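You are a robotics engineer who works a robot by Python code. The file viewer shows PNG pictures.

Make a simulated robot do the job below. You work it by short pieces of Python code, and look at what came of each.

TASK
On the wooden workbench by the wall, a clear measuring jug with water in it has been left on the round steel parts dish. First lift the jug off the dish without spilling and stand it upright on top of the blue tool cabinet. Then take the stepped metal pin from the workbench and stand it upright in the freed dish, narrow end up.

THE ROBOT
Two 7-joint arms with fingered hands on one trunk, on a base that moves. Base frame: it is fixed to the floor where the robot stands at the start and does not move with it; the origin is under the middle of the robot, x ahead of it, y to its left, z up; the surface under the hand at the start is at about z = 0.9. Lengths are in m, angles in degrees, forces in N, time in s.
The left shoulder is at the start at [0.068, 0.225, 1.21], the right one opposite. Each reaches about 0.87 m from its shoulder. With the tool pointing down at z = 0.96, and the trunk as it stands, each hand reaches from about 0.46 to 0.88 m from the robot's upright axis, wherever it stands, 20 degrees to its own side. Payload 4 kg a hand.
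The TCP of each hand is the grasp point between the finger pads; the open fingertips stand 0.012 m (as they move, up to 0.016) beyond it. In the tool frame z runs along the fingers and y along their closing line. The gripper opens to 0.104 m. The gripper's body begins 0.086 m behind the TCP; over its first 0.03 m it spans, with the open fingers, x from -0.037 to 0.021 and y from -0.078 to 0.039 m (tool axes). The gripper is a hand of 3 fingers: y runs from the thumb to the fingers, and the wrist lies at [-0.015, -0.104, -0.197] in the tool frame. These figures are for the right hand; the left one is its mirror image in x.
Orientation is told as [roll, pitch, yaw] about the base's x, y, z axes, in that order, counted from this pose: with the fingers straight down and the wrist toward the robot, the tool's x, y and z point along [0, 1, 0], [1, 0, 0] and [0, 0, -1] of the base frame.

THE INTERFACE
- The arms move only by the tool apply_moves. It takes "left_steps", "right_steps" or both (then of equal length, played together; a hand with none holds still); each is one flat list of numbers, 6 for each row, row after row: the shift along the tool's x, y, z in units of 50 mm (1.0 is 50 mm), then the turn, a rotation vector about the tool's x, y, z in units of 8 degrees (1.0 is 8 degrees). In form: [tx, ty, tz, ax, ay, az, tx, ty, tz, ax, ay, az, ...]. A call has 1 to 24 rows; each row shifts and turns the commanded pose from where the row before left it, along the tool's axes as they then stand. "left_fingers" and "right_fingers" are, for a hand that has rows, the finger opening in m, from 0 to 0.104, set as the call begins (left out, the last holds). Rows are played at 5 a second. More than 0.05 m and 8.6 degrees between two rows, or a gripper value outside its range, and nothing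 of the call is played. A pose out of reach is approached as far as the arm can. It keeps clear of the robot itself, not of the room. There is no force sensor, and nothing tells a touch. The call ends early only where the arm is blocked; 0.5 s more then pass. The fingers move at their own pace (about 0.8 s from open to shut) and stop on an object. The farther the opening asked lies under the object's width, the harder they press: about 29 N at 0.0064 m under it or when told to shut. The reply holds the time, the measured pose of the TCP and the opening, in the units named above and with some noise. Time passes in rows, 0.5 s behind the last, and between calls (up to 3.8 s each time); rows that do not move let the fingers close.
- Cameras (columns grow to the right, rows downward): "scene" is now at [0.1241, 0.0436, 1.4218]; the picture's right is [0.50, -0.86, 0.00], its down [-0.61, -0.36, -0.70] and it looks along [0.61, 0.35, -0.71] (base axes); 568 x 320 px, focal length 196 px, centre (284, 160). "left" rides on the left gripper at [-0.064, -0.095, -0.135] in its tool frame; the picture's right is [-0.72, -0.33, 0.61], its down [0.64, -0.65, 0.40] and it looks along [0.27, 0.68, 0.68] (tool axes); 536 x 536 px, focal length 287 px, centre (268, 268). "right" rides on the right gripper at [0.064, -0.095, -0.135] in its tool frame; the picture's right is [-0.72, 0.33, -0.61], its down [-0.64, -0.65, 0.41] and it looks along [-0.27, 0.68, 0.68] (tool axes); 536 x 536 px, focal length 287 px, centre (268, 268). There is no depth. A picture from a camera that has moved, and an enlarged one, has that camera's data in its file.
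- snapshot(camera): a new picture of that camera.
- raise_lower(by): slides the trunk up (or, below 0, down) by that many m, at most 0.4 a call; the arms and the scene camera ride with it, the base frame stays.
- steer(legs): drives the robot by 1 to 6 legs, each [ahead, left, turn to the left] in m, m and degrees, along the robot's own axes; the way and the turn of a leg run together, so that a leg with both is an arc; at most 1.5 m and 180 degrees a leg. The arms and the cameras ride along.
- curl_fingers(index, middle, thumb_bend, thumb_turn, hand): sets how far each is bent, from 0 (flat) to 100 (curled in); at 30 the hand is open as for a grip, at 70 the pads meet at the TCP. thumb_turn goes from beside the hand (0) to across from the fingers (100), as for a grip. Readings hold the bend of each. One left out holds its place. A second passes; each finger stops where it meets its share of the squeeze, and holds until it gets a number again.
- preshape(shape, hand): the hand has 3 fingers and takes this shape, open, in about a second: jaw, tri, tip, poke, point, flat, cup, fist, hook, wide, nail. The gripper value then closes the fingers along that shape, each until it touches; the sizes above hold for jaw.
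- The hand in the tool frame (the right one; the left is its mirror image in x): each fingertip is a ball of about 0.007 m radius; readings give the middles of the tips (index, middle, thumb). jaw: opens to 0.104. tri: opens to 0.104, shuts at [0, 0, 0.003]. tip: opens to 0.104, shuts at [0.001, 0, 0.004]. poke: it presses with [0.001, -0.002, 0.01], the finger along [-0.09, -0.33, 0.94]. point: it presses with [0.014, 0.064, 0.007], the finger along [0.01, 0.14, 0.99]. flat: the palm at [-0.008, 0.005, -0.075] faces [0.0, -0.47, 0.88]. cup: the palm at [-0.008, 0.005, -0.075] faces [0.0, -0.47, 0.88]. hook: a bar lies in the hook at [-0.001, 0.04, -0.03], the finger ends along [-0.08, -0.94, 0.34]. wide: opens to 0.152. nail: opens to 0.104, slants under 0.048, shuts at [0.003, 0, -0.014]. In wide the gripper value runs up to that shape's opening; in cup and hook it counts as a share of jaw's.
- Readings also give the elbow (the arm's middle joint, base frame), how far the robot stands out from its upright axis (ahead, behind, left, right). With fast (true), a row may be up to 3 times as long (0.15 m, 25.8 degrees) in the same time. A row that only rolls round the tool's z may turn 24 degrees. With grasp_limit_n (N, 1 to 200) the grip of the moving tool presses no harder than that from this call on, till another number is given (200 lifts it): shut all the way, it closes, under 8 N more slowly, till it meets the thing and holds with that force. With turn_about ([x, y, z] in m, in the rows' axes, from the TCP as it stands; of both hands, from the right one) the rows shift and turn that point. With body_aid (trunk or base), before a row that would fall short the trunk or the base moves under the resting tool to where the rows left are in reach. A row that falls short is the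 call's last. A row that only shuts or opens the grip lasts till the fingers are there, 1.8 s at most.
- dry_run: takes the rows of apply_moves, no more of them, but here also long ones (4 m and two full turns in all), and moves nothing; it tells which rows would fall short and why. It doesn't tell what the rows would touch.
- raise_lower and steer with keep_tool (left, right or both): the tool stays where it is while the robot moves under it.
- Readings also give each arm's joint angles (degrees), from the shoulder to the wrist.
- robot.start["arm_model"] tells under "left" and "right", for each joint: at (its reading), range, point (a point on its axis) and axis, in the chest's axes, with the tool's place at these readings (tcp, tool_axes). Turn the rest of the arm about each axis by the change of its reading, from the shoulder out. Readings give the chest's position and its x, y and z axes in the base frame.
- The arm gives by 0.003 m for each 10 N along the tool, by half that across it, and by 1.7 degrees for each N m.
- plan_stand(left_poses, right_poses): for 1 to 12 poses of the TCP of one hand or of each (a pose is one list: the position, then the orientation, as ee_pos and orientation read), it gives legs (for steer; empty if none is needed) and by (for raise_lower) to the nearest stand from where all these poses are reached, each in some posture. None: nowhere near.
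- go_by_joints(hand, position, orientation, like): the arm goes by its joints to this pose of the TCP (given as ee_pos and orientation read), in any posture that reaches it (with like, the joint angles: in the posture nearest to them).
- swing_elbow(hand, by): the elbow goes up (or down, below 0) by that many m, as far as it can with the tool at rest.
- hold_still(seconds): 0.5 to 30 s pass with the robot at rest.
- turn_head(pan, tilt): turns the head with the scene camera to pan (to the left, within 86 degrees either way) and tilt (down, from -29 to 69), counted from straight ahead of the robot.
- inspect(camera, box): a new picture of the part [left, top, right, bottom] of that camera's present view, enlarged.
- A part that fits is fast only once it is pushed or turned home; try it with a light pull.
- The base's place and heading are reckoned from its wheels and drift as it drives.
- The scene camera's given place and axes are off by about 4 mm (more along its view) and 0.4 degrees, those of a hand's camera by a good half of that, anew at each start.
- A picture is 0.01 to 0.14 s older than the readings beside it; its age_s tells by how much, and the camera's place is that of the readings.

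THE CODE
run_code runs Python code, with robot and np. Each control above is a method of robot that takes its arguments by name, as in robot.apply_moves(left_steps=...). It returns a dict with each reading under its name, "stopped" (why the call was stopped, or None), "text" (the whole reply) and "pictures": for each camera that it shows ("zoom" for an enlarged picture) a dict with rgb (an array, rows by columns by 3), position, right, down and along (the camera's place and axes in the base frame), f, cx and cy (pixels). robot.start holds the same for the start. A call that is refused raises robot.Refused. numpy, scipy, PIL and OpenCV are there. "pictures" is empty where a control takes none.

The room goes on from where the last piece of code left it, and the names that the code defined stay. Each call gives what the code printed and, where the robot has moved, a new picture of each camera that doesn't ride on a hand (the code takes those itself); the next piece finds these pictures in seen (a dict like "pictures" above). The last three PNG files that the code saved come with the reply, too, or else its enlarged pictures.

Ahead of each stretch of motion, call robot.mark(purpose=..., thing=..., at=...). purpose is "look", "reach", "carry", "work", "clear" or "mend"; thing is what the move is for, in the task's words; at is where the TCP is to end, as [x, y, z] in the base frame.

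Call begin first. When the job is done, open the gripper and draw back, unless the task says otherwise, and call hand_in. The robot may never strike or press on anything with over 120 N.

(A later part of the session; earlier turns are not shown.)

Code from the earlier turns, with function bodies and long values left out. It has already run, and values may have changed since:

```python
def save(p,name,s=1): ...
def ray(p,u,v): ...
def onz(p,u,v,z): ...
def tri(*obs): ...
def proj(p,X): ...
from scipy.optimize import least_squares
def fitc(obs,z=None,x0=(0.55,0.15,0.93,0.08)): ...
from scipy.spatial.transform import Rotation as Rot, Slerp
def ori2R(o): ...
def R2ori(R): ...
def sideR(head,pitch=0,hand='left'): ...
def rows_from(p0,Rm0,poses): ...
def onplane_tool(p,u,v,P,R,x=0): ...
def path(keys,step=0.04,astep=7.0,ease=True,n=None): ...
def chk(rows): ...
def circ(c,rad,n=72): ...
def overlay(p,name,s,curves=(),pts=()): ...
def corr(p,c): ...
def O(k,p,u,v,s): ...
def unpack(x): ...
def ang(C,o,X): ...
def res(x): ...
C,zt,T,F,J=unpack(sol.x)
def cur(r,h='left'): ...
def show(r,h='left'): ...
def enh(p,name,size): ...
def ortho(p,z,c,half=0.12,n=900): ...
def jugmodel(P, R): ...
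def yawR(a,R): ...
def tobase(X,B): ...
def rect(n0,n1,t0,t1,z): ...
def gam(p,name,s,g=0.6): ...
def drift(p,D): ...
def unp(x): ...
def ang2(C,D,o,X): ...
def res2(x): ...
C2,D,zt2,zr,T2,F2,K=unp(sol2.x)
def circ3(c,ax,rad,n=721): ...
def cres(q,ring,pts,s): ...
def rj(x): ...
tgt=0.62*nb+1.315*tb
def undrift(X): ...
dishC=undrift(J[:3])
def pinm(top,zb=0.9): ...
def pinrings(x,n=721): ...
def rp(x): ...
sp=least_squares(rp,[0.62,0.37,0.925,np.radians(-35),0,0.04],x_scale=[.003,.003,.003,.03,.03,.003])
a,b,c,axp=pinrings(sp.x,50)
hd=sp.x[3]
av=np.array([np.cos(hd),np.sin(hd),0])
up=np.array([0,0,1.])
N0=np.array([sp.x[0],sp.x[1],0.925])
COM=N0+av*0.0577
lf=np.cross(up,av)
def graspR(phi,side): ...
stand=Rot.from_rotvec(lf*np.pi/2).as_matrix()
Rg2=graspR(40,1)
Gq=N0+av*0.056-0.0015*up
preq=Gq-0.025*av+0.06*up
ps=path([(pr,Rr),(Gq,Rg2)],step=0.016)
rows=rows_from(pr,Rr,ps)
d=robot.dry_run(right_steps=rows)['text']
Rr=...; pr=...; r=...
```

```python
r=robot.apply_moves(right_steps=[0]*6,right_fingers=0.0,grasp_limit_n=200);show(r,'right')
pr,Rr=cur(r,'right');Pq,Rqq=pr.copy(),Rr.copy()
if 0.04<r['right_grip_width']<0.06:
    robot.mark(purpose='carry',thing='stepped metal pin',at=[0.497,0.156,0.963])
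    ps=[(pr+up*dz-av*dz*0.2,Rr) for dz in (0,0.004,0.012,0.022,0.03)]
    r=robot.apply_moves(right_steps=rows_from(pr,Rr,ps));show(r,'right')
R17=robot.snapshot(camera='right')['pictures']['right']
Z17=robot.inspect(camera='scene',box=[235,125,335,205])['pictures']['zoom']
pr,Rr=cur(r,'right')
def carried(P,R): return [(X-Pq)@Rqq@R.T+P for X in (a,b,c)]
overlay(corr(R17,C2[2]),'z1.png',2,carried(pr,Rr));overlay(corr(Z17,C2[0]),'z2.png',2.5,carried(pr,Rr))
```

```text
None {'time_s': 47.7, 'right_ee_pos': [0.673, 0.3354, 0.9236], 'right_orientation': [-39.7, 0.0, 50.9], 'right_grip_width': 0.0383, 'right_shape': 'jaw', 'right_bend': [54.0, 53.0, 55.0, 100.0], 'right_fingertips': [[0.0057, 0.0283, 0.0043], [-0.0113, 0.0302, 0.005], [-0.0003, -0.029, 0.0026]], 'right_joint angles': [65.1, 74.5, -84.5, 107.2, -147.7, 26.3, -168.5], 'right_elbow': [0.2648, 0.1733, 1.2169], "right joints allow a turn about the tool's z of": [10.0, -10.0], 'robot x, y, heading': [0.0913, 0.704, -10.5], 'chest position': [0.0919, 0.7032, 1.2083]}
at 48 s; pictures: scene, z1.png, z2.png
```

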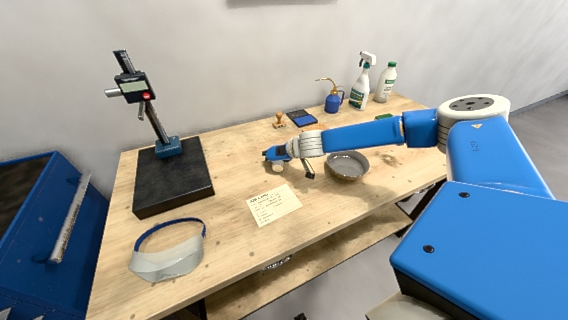

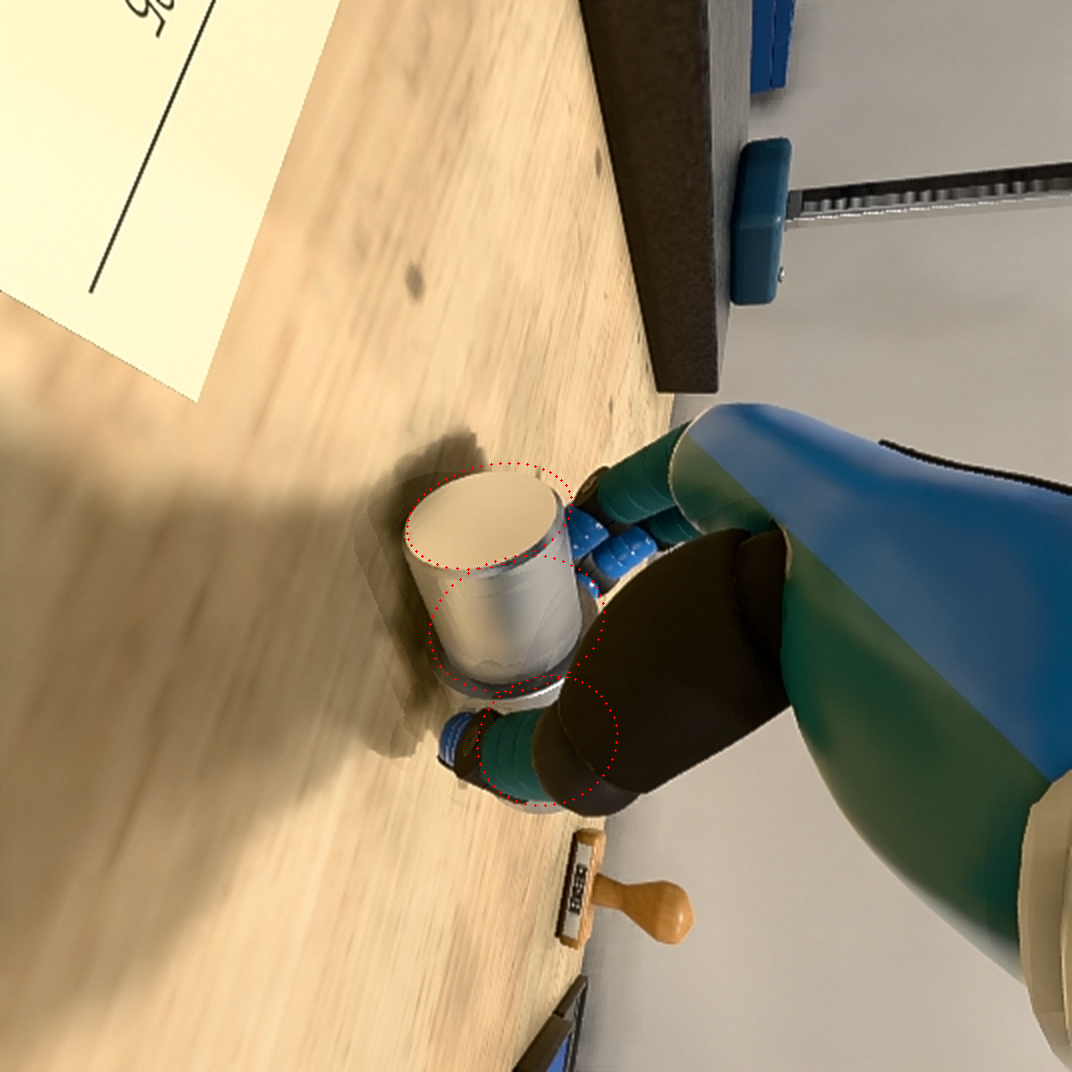

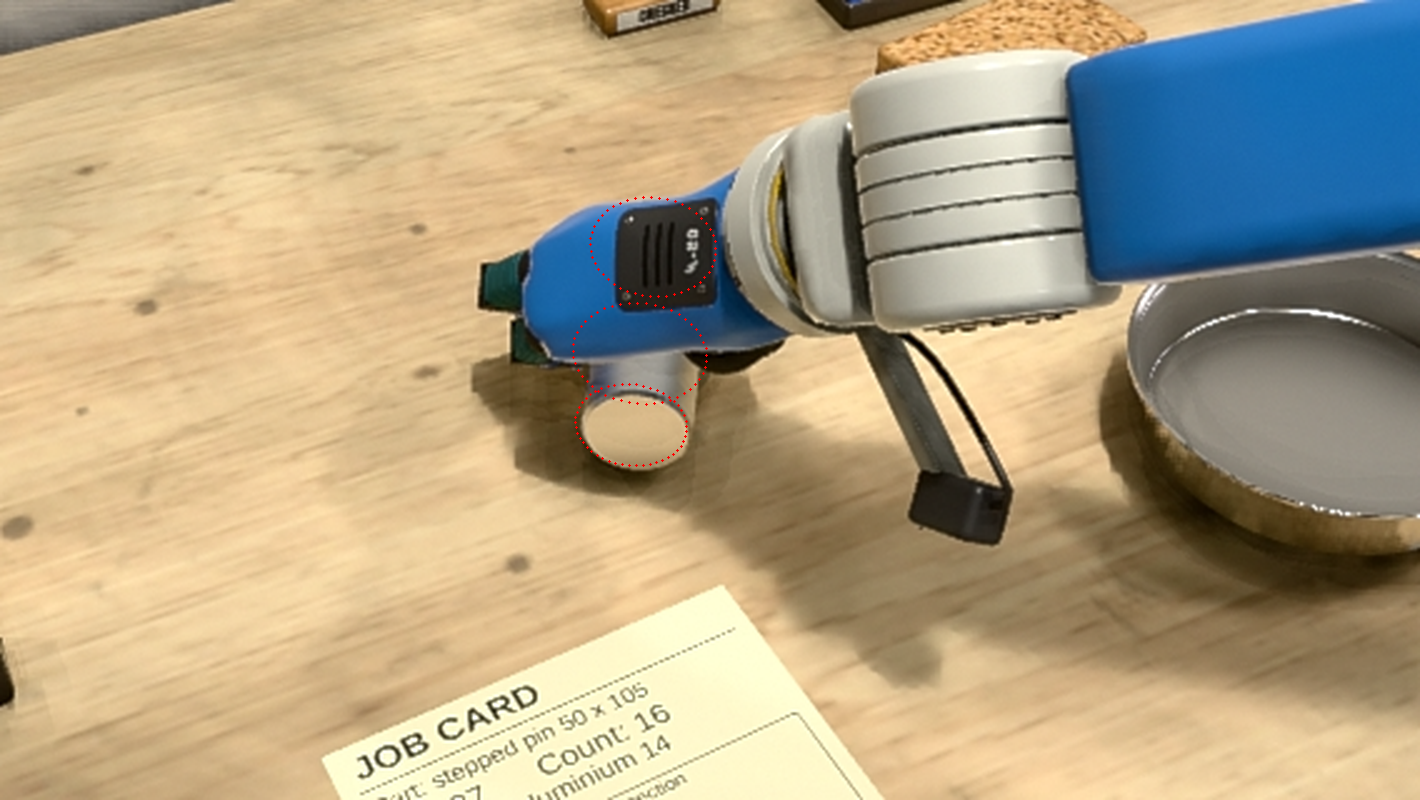

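```python
robot.mark(purpose='carry',thing='stepped metal pin',at=[0.497,0.156,0.963])
ps=[(pr+up*dz-av*dz*0.2,Rr) for dz in (0.003,0.01,0.02,0.03)]
r=robot.apply_moves(right_steps=rows_from(pr,Rr,ps));show(r,'right')
R17=robot.snapshot(camera='right')['pictures']['right']
Z17=robot.inspect(camera='scene',box=[235,125,335,205])['pictures']['zoom']
pr,Rr=cur(r,'right')
overlay(corr(R17,C2[2]),'z1.png',2,carried(pr,Rr));overlay(corr(Z17,C2[0]),'z2.png',2.5,carried(pr,Rr))
```

```text
None {'time_s': 48.8, 'right_ee_pos': [0.6699, 0.3382, 0.9532], 'right_orientation': [-40.0, 0.1, 50.9], 'right_grip_width': 0.0378, 'right_shape': 'jaw', 'right_bend': [54.0, 53.0, 55.0, 100.0], 'right_fingertips': [[0.0052, 0.0264, 0.0039], [-0.0103, 0.0286, 0.0039], [0.0012, -0.0294, 0.003]], 'right_joint angles': [70.1, 77.0, -87.0, 110.5, -144.6, 27.6, -168.7], 'right_elbow': [0.2585, 0.1765, 1.2422], "right joints allow a turn about the tool's z of": [20.0, 0.0], 'robot x, y, heading': [0.0913, 0.704, -10.5], 'chest position': [0.0922, 0.7035, 1.2077]}
at 49 s; pictures: scene, z1.png, z2.png
```

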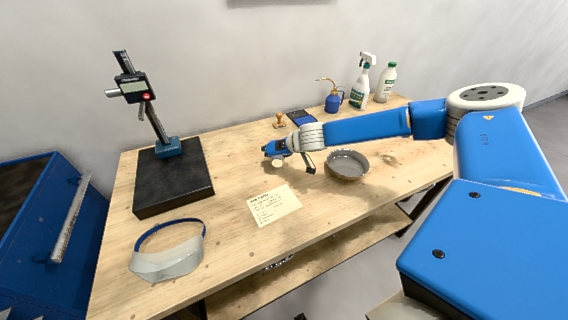

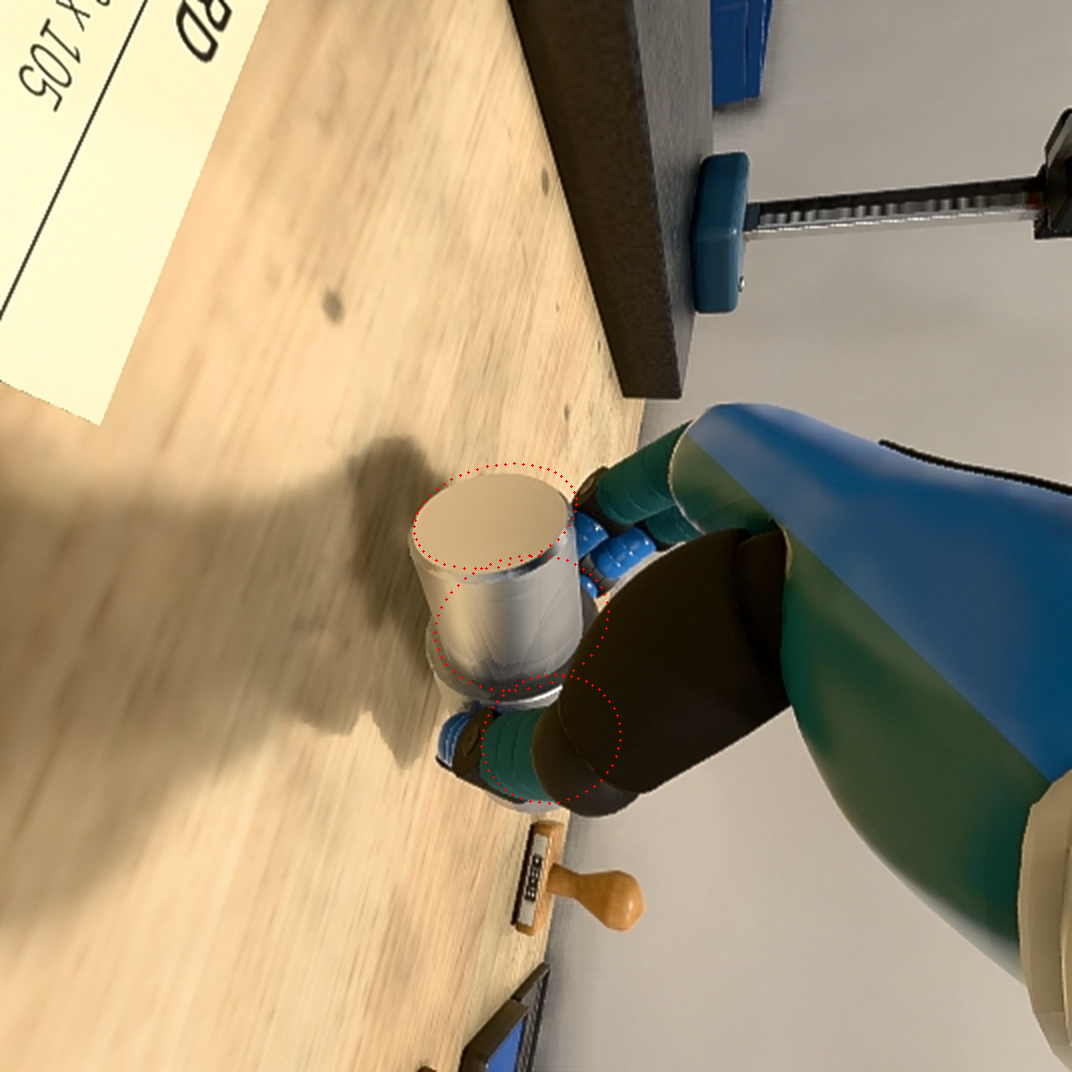

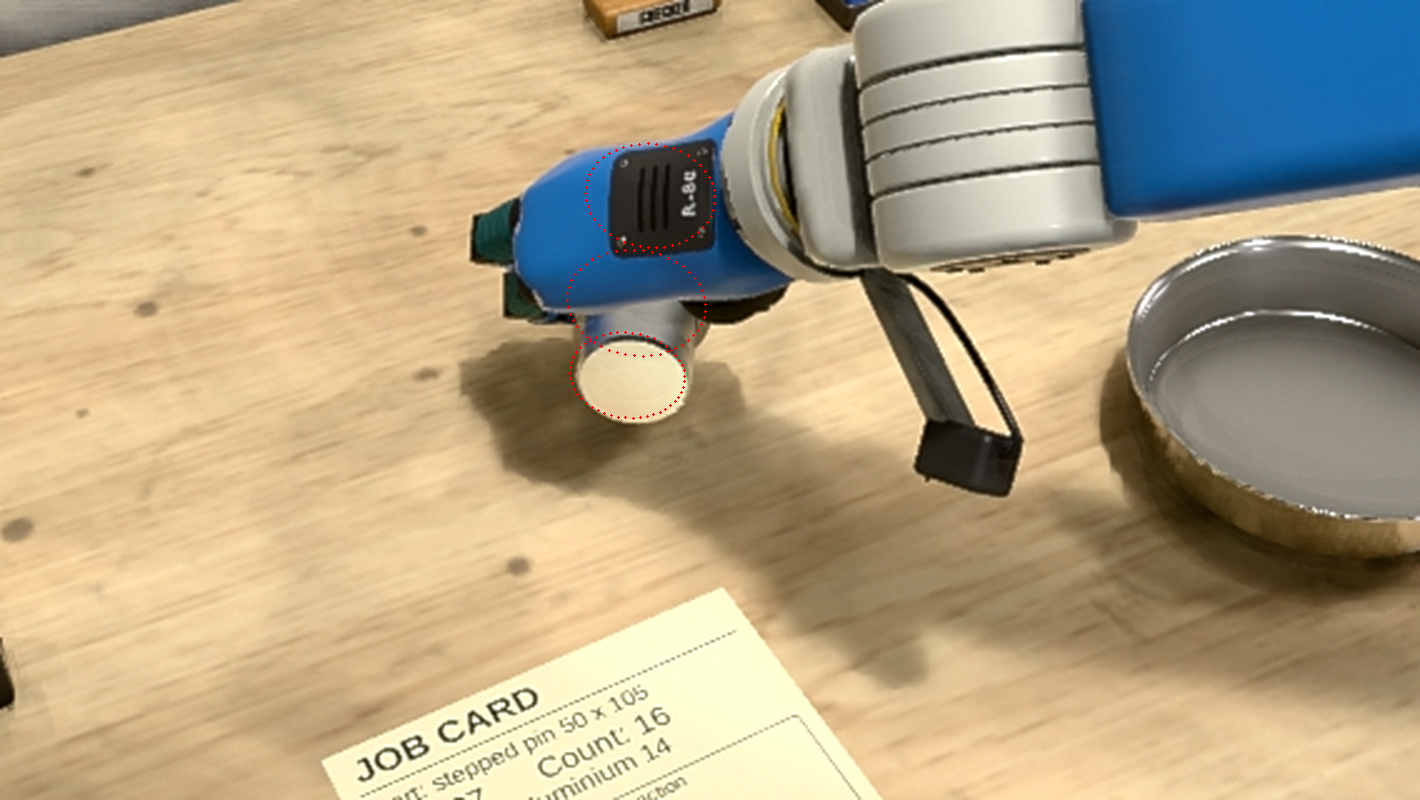

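```python
Re=yawR(-115,stand@Rqq)
Ph=np.array([0.497,0.156,1.012])
sl=Slerp([0,1],Rot.from_matrix([Rr,Re]))
ps=path([(pr,Rr),(np.array([0.655,0.32,1.0]),sl(0.18).as_matrix()),(np.array([0.59,0.25,1.035]),sl(0.55).as_matrix()),(np.array([0.515,0.172,1.03]),sl(0.93).as_matrix()),(Ph,Re)],astep=7.0)
rows=rows_from(pr,Rr,ps)
print('lowest pin/cam',min(np.vstack(carried(P,R))[:,2].min() for P,R in ps),min((P+R@[0.064,-0.095,-0.135])[2] for P,R in ps))
d=robot.dry_run(right_steps=rows)['text'];print(chk(rows),d,R2ori(Re))
if 'every row is in reach' in d and chk(rows)[0]<=24:
    r=robot.apply_moves(right_steps=rows);show(r,'right')
    R18=robot.snapshot(camera='right')['pictures']['right']
    Z18=robot.inspect(camera='scene',box=[305,115,395,190])['pictures']['zoom']
    pr,Rr=cur(r,'right')
    overlay(corr(R18,C2[2]),'z1.png',2,carried(pr,Rr)+[circ(dishC,J[3])]);overlay(corr(Z18,C2[0]),'z2.png',2.5,carried(pr,Rr)+[circ(dishC,J[3])])
```

```text
lowest pin/cam 0.9334765987739945 1.0208972855816887
(22, np.float64(0.0167), np.float64(6.71)) every row is in reach
right fingertips at the last pose, as now bent (base frame): [[0.515, 0.136, 1.012], [0.506, 0.129, 0.999], [0.487, 0.184, 1.009]] [ 5.03000000e+01  5.74291357e-03 -6.40942571e+01]
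None {'time_s': 53.8, 'right_ee_pos': [0.4992, 0.1561, 1.0099], 'right_orientation': [50.5, 0.1, -63.9], 'right_grip_width': 0.0369, 'right_shape': 'jaw', 'right_bend': [54.0, 53.0, 58.0, 100.0], 'right_fingertips': [[0.0052, 0.0264, 0.0039], [-0.0103, 0.0286, 0.0039], [-0.0013, -0.0299, 0.0034]], 'right_joint angles': [-36.7, 79.6, 21.5, 121.2, -144.5, 31.5, -65.1], 'right_elbow': [-0.011, 0.1766, 1.1774], "right joints allow a turn about the tool's z of": [360.0, -130.0], 'robot x, y, heading': [0.0913, 0.704, -10.5], 'chest position': [0.0921, 0.7025, 1.2106]}
at 54 s; pictures: scene, z1.png, z2.png
```

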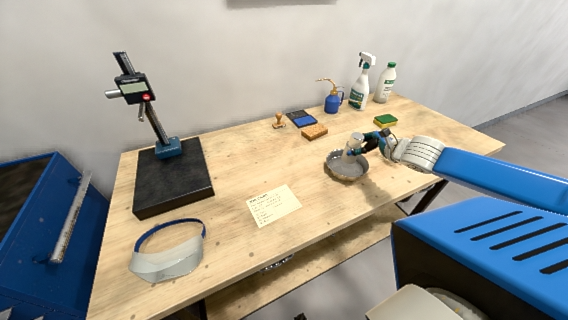

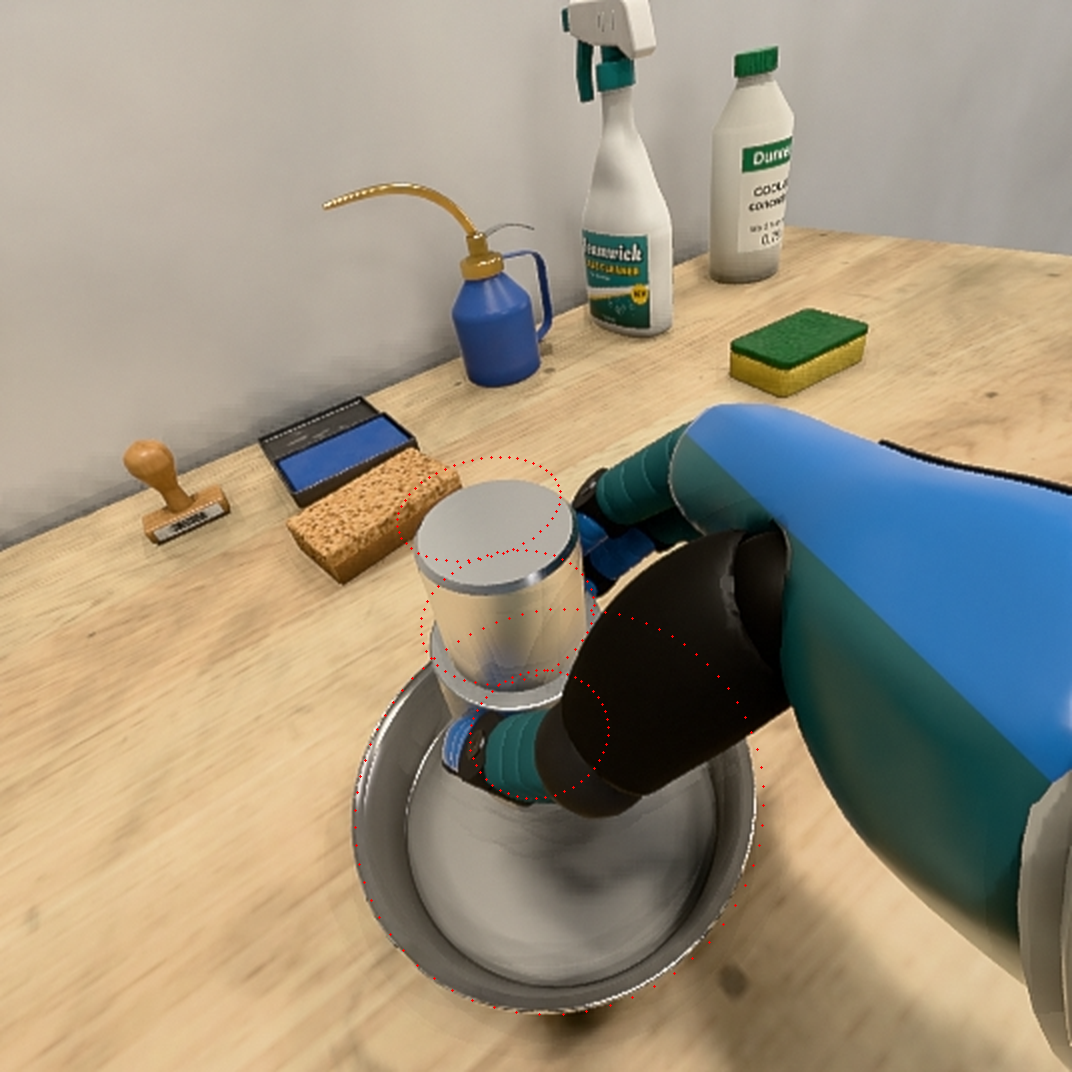

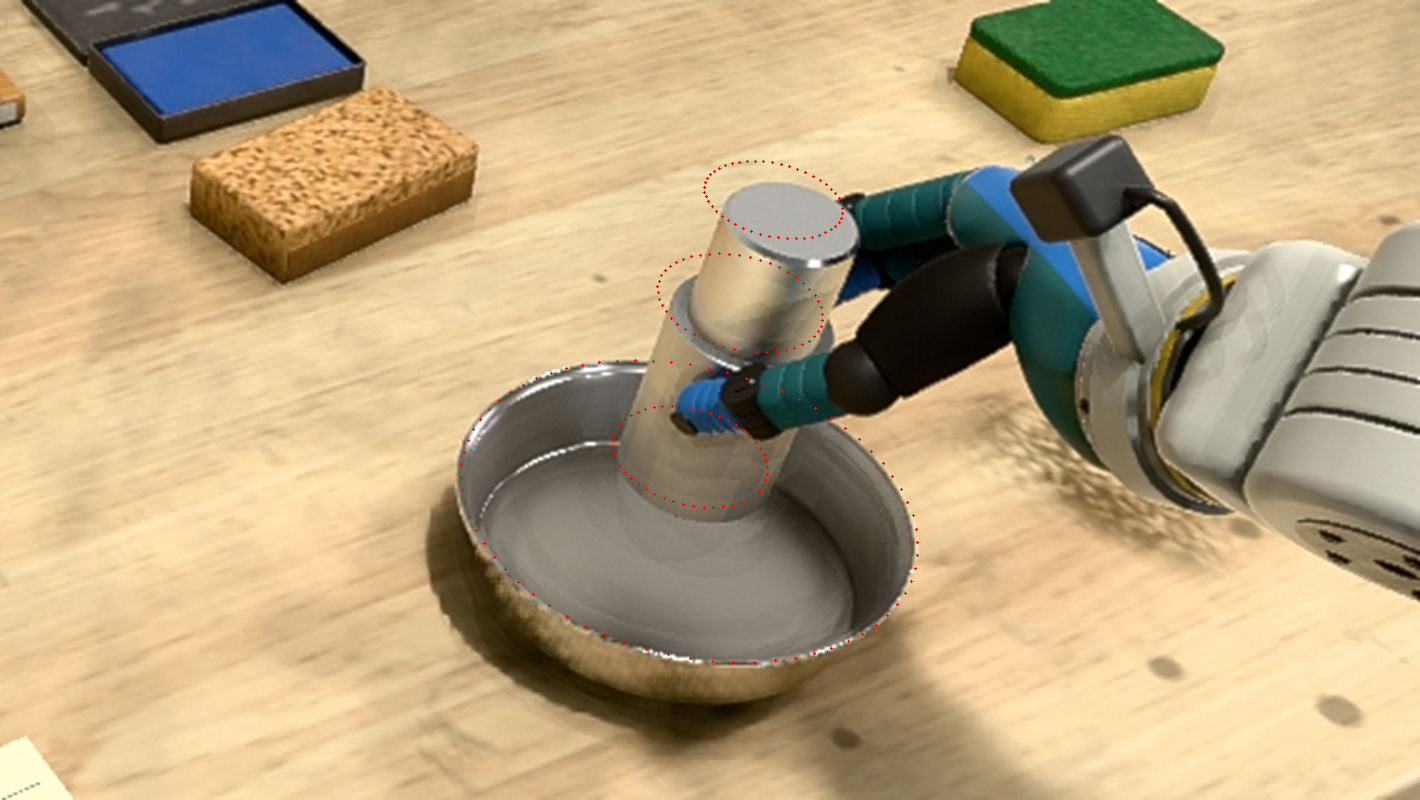

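```python
qr=corr(R18,C2[2]);qs=corr(Z18,C2[0])
nR=[(416,545),(425,512),(460,487),(505,479),(550,490),(574,515),(577,542),(552,577),(490,595),(440,584)]
nS=[(723,212),(740,190),(775,182),(820,192),(850,215),(859,240),(842,262),(805,268),(760,256),(732,235)]
sR=[(430,645),(440,677),(470,701),(510,710),(550,701),(597,608)]
sS=[(670,305),(678,286),(685,335),(715,360),(832,335)]
wS=[(618,462),(630,490),(665,512),(715,521),(752,513),(772,492)]
def rings2(x,n=721):
    ax=np.array([x[3],x[4],1]);ax/=np.linalg.norm(ax)
    return circ3(x[:3]+ax*0.104,ax,0.02,n),circ3(x[:3]+ax*0.065,ax,0.025,n),circ3(x[:3]+ax*0.001,ax,0.025,n),ax
def rp2(x):
    a,b,c,ax=rings2(x)
    return np.array(cres(qr,a,nR,2)+cres(qs,a,nS,2.5)+cres(qr,b,sR,2)+cres(qs,b,sS,2.5)+cres(qs,c,wS,2.5))/0.003
s3=least_squares(rp2,[0.497,0.156,0.957,0,0],x_scale=[.003,.003,.003,.03,.03]);print(s3.x.round(4),np.degrees(s3.x[3:5]),np.std(s3.fun))
fR=[(406,830),(415,775),(440,735),(420,900),(470,960),(545,986),(620,975),(685,920),(716,840),(713,780)]
fS=[(480,520),(495,485),(540,456),(600,442),(790,490),(835,540),(853,595)]
print('floor',fitc([(qr,fR,2),(qs,fS,2.5)],x0=(0.497,0.156,0.913,0.063)))
dR=[(352,820),(365,750),(400,690),(365,890),(420,970),(545,1013),(650,985),(725,910),(756,815),(748,745)]
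dS=[(457,475),(470,425),(520,380),(610,361),(850,440),(900,495),(917,555),(890,615),(820,655),(730,665),(620,642),(520,585)]
print('rim',fitc([(qr,dR,2),(qs,dS,2.5)],x0=(0.497,0.156,0.943,0.074)))
A,B_,C_,axp=rings2(s3.x,50)
overlay(qr,'z1.png',2,[A,B_,C_]);overlay(qs,'z2.png',2.5,[A,B_,C_])
```

```text
[ 0.4995  0.1557  0.9551 -0.0827 -0.007 ] [-4.73707441 -0.39942287] 0.8877197288384832
floor (array([0.4974, 0.1566, 0.9156, 0.0626]), 0.0006)
rim (array([0.4981, 0.1556, 0.9419, 0.0748]), 0.0009)
at 54 s; pictures: z1.png, z2.png
```

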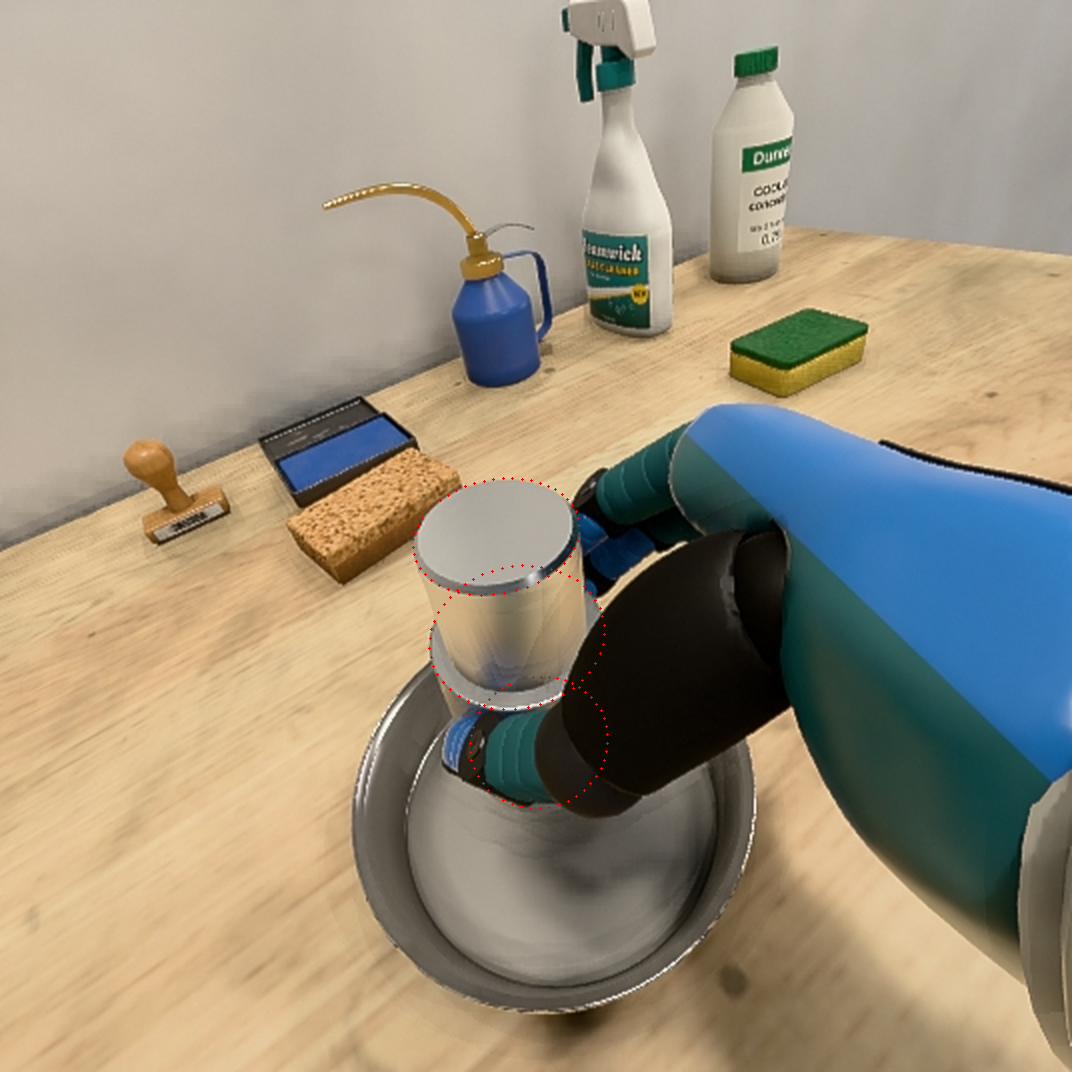

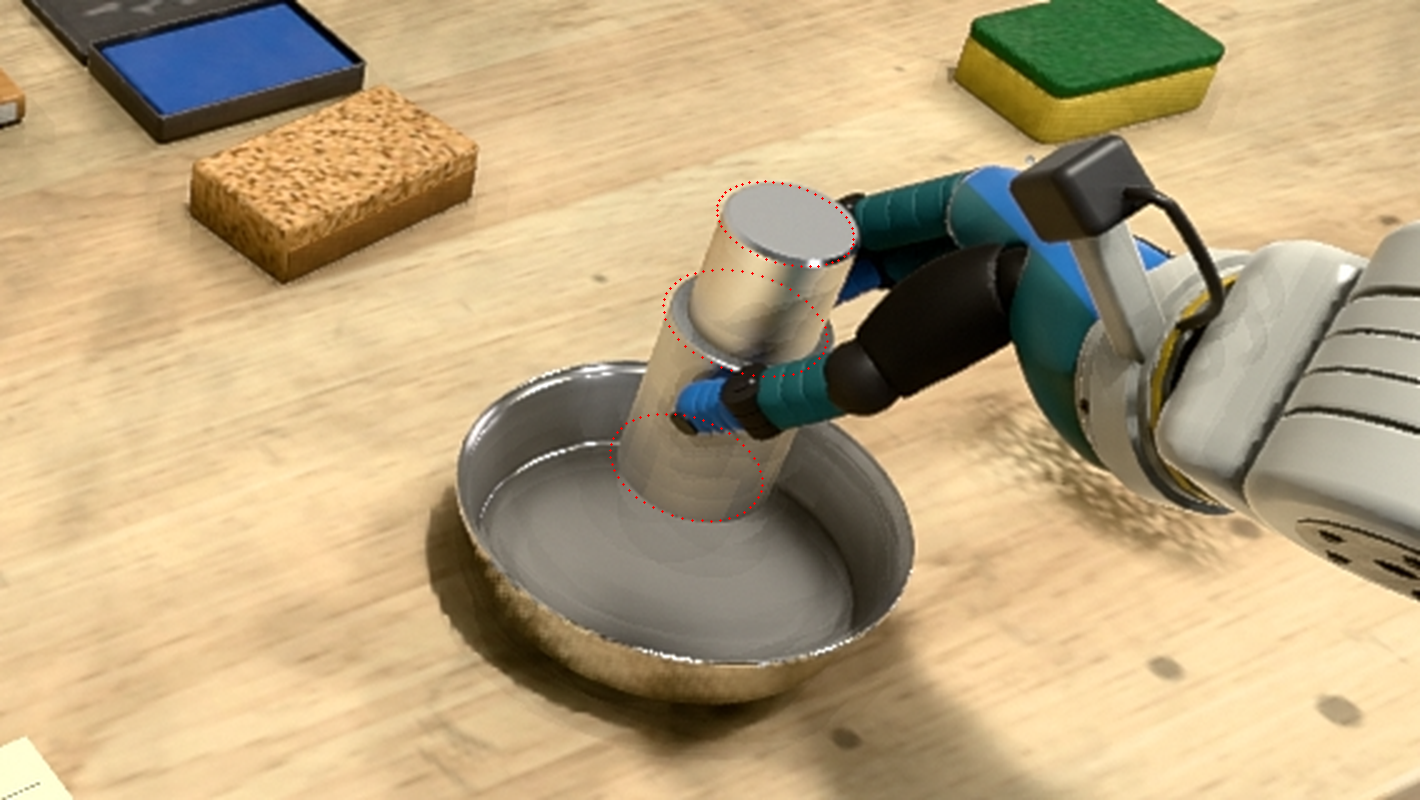

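```python
pr,Rr=cur(r,'right')
pb=Rr.T@(s3.x[:3]-pr);pa=Rr.T@axp
Rf=Rot.from_rotvec(np.cross(axp,up)).as_matrix()@Rr
Pf=np.array([0.4975,0.156,0.9135])-Rf@pb;print(Pf)
sl=Slerp([0,1],Rot.from_matrix([Rr,Rf]))
ps=[]
for f,g in ((0.12,0.15),(0.35,0.45),(0.58,0.8),(0.76,1),(0.88,1),(0.95,1),(1,1)):
    P=pr+(Pf-pr)*g;P[2]=pr[2]+(Pf[2]-pr[2])*f;ps.append((P,sl(g).as_matrix()))
rows=rows_from(pr,Rr,ps);d=robot.dry_run(right_steps=rows)['text'];print(chk(rows),d)
def pinheld(P,R):
    x=P+R@pb;ax=R@pa
    return [circ3(x+ax*0.104,ax,0.02,50),circ3(x+ax*0.065,ax,0.025,50),circ3(x+ax*0.001,ax,0.025,50)]
if 'every row is in reach' in d:
    robot.mark(purpose='carry',thing='stepped metal pin',at=[float(x) for x in Pf])
    r=robot.apply_moves(right_steps=rows);show(r,'right')
    R19=robot.snapshot(camera='right')['pictures']['right']
    Z19=robot.inspect(camera='scene',box=[305,120,395,190])['pictures']['zoom']
    pr,Rr=cur(r,'right');print('bottom',pr+Rr@pb,Rr@pa)
    overlay(corr(R19,C2[2]),'z1.png',2,pinheld(pr,Rr));overlay(corr(Z19,C2[0]),'z2.png',2.5,pinheld(pr,Rr))
```

```text
[0.50167475 0.15679925 0.96809704]
(7, np.float64(0.0097), np.float64(1.66)) every row is in reach
right fingertips at the last pose, as now bent (base frame): [[0.518, 0.137, 0.969], [0.508, 0.13, 0.956], [0.488, 0.185, 0.966]]
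None {'time_s': 56.3, 'right_ee_pos': [0.501, 0.1586, 0.9673], 'right_orientation': [46.1, 2.1, -64.1], 'right_grip_width': 0.0372, 'right_shape': 'jaw', 'right_bend': [54.0, 53.0, 56.0, 100.0], 'right_fingertips': [[0.0052, 0.0264, 0.0039], [-0.0103, 0.0286, 0.0039], [-0.0013, -0.0299, 0.0034]], 'right_joint angles': [-31.2, 81.3, 11.9, 118.9, -147.0, 32.8, -63.6], 'right_elbow': [0.0035, 0.1695, 1.1768], "right joints allow a turn about the tool's z of": [360.0, -150.0], 'robot x, y, heading': [0.0913, 0.704, -10.5], 'chest position': [0.0921, 0.7025, 1.211]}
bottom [0.49671971 0.1580589  0.91270796] [ 0.0018068  -0.00456717  0.99998794]
at 56 s; pictures: scene, z1.png, z2.png
```

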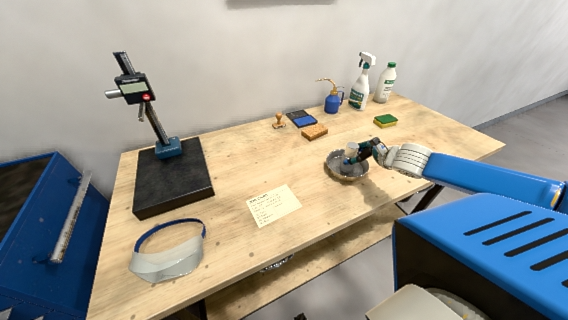

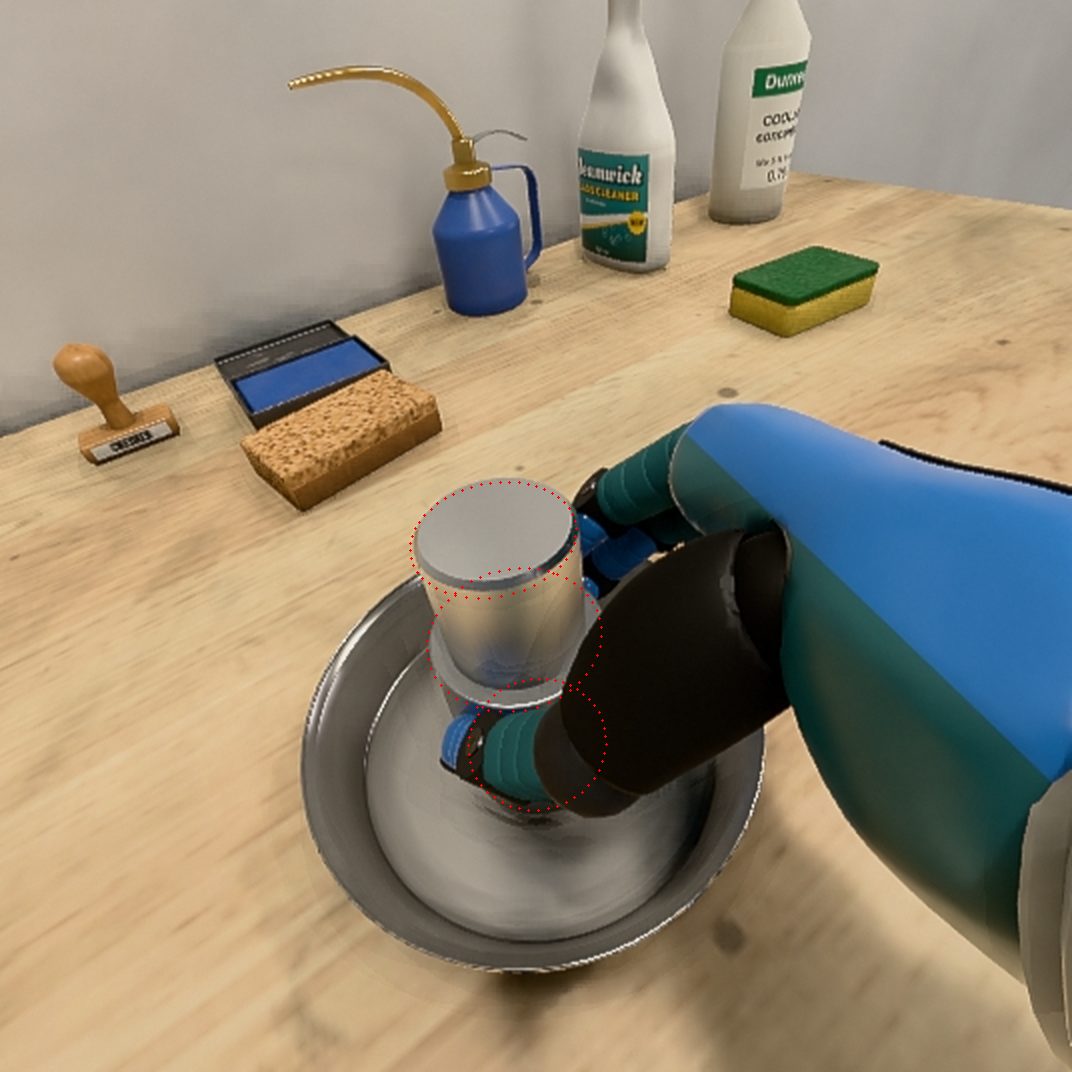

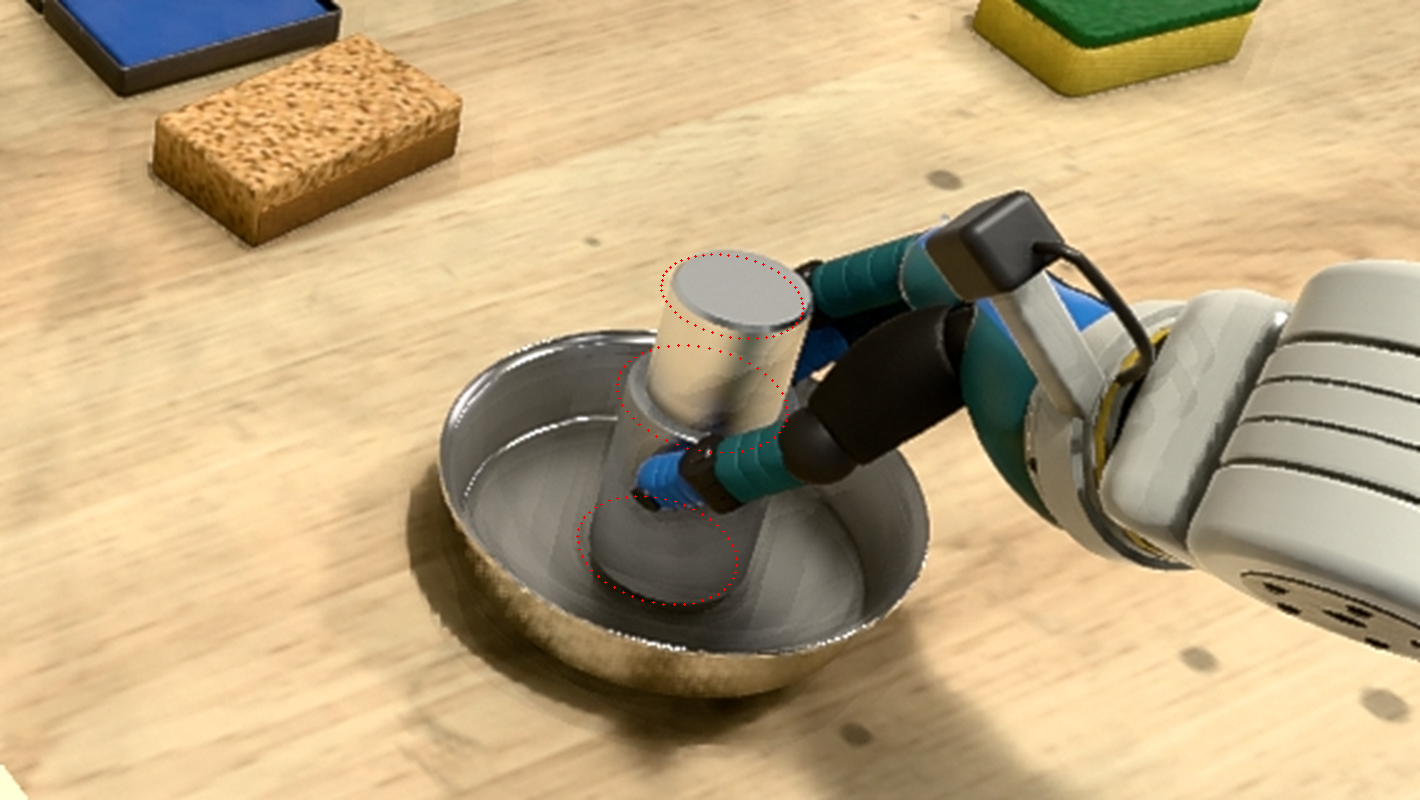

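```python
pr,Rr=cur(r,'right')
Pe=pr-0.11*Rr[:,2]+[0,-0.02,0.035]
ps=[(pr,Rr)]*3+path([(pr,Rr),(pr-0.06*Rr[:,2],Rr),(Pe,Rr)],step=0.026)
rows=rows_from(pr,Rr,ps);d=robot.dry_run(right_steps=rows)['text'];print(chk(rows),d)
if 'every row is in reach' in d:
    robot.mark(purpose='clear',thing='stepped metal pin',at=[float(x) for x in Pe])
    r=robot.apply_moves(right_steps=rows,right_fingers=0.095);show(r,'right')
    R20=robot.snapshot(camera='right')['pictures']['right']
    Z20=robot.inspect(camera='scene',box=[305,120,395,190])['pictures']['zoom']
    L20=robot.snapshot(camera='left')['pictures']['left']
    m=pinm([0.4975,0.156,0.914+0.104],0.914)+[circ(dishC,J[3])]
    overlay(corr(R20,C2[2]),'z1.png',2,m);overlay(corr(Z20,C2[0]),'z2.png',2.5,m)
    overlay(corr(L20,C2[1]),'z3.png',1.6,[circ(tgt,0.0508),circ(tgt+[0,0,0.145],0.0603)])
```

```text
(11, np.float64(0.0236), np.float64(0.0)) every row is in reach
right fingertips at the last pose, as now bent (base frame): [[0.448, 0.079, 1.08], [0.438, 0.073, 1.067], [0.418, 0.127, 1.077]]
None {'time_s': 60.5, 'right_ee_pos': [0.4305, 0.1015, 1.0785], 'right_orientation': [46.2, 1.9, -64.1], 'right_grip_width': 0.0954, 'right_shape': 'jaw', 'right_bend': [33.0, 34.0, 33.0, 98.0], 'right_fingertips': [[0.0054, 0.0551, 0.0035], [-0.0112, 0.054, 0.0035], [-0.0004, -0.0556, 0.0031]], 'right_joint angles': [-49.4, 72.2, 49.5, 118.6, -108.2, 41.7, -101.7], 'right_elbow': [-0.0632, 0.1983, 1.1806], "right joints allow a turn about the tool's z of": [190.0, -20.0], 'robot x, y, heading': [0.0913, 0.704, -10.5], 'chest position': [0.0914, 0.7041, 1.2082]}
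at 60 s; pictures: scene, z1.png, z2.png, z3.png
```

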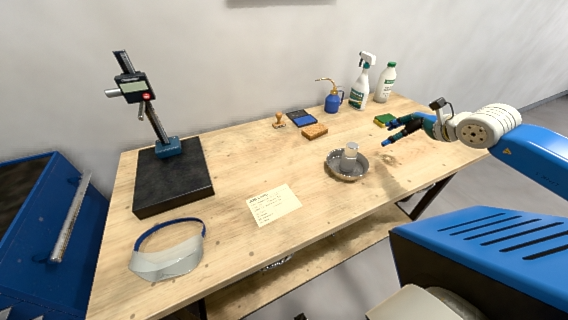

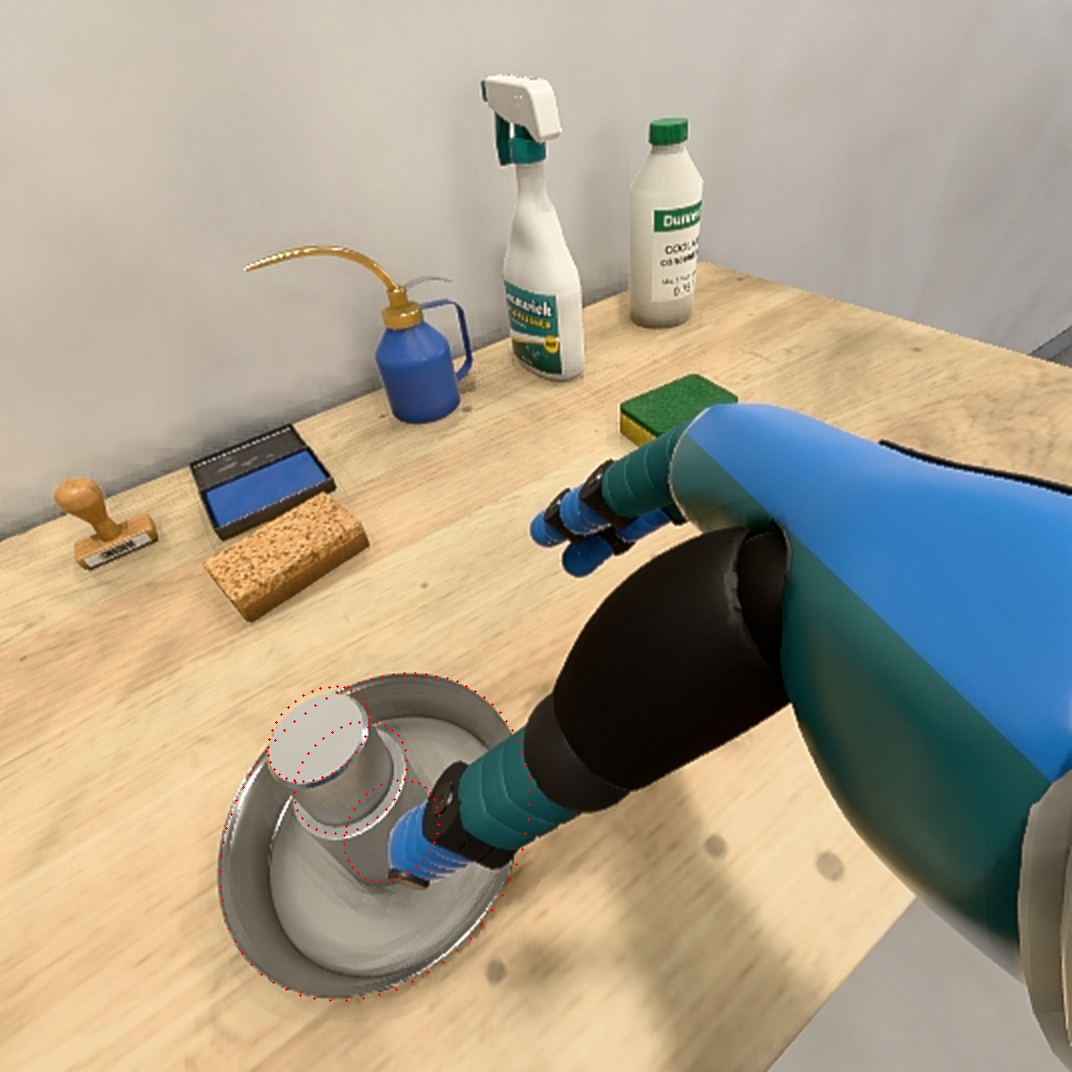

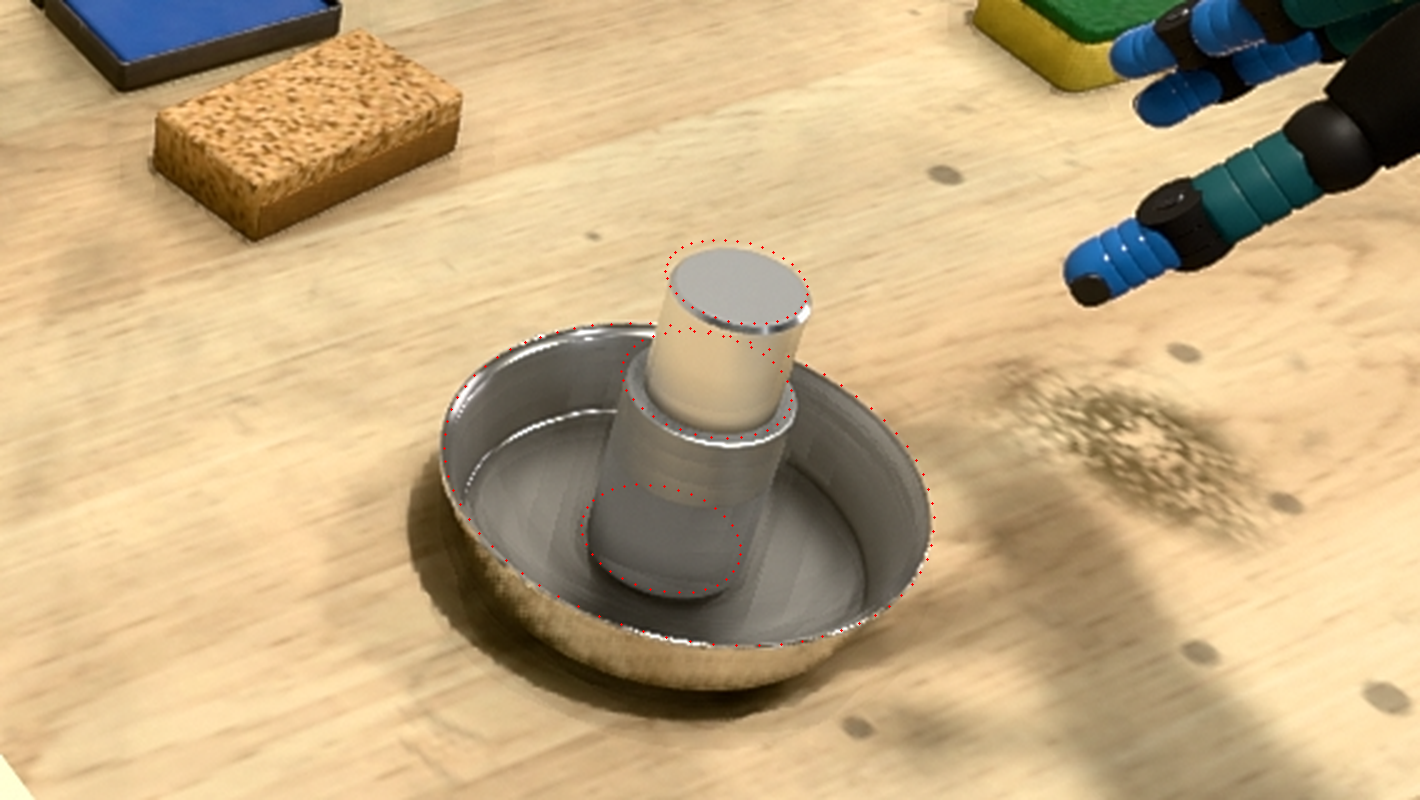

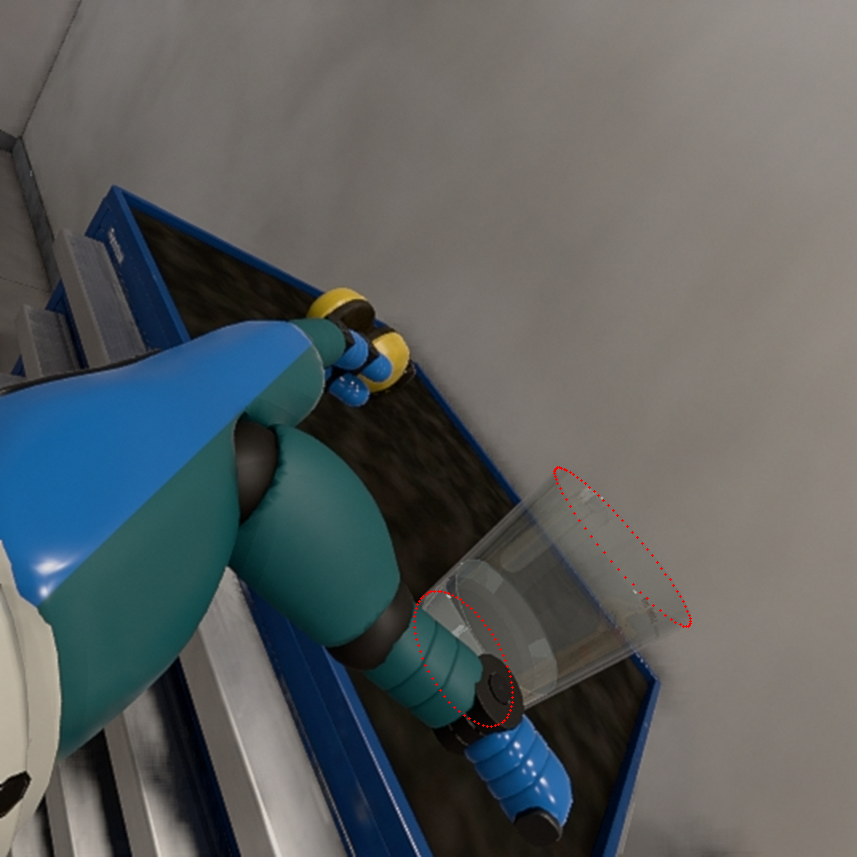

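Request:
hand_in()

```text
Handed in.
```

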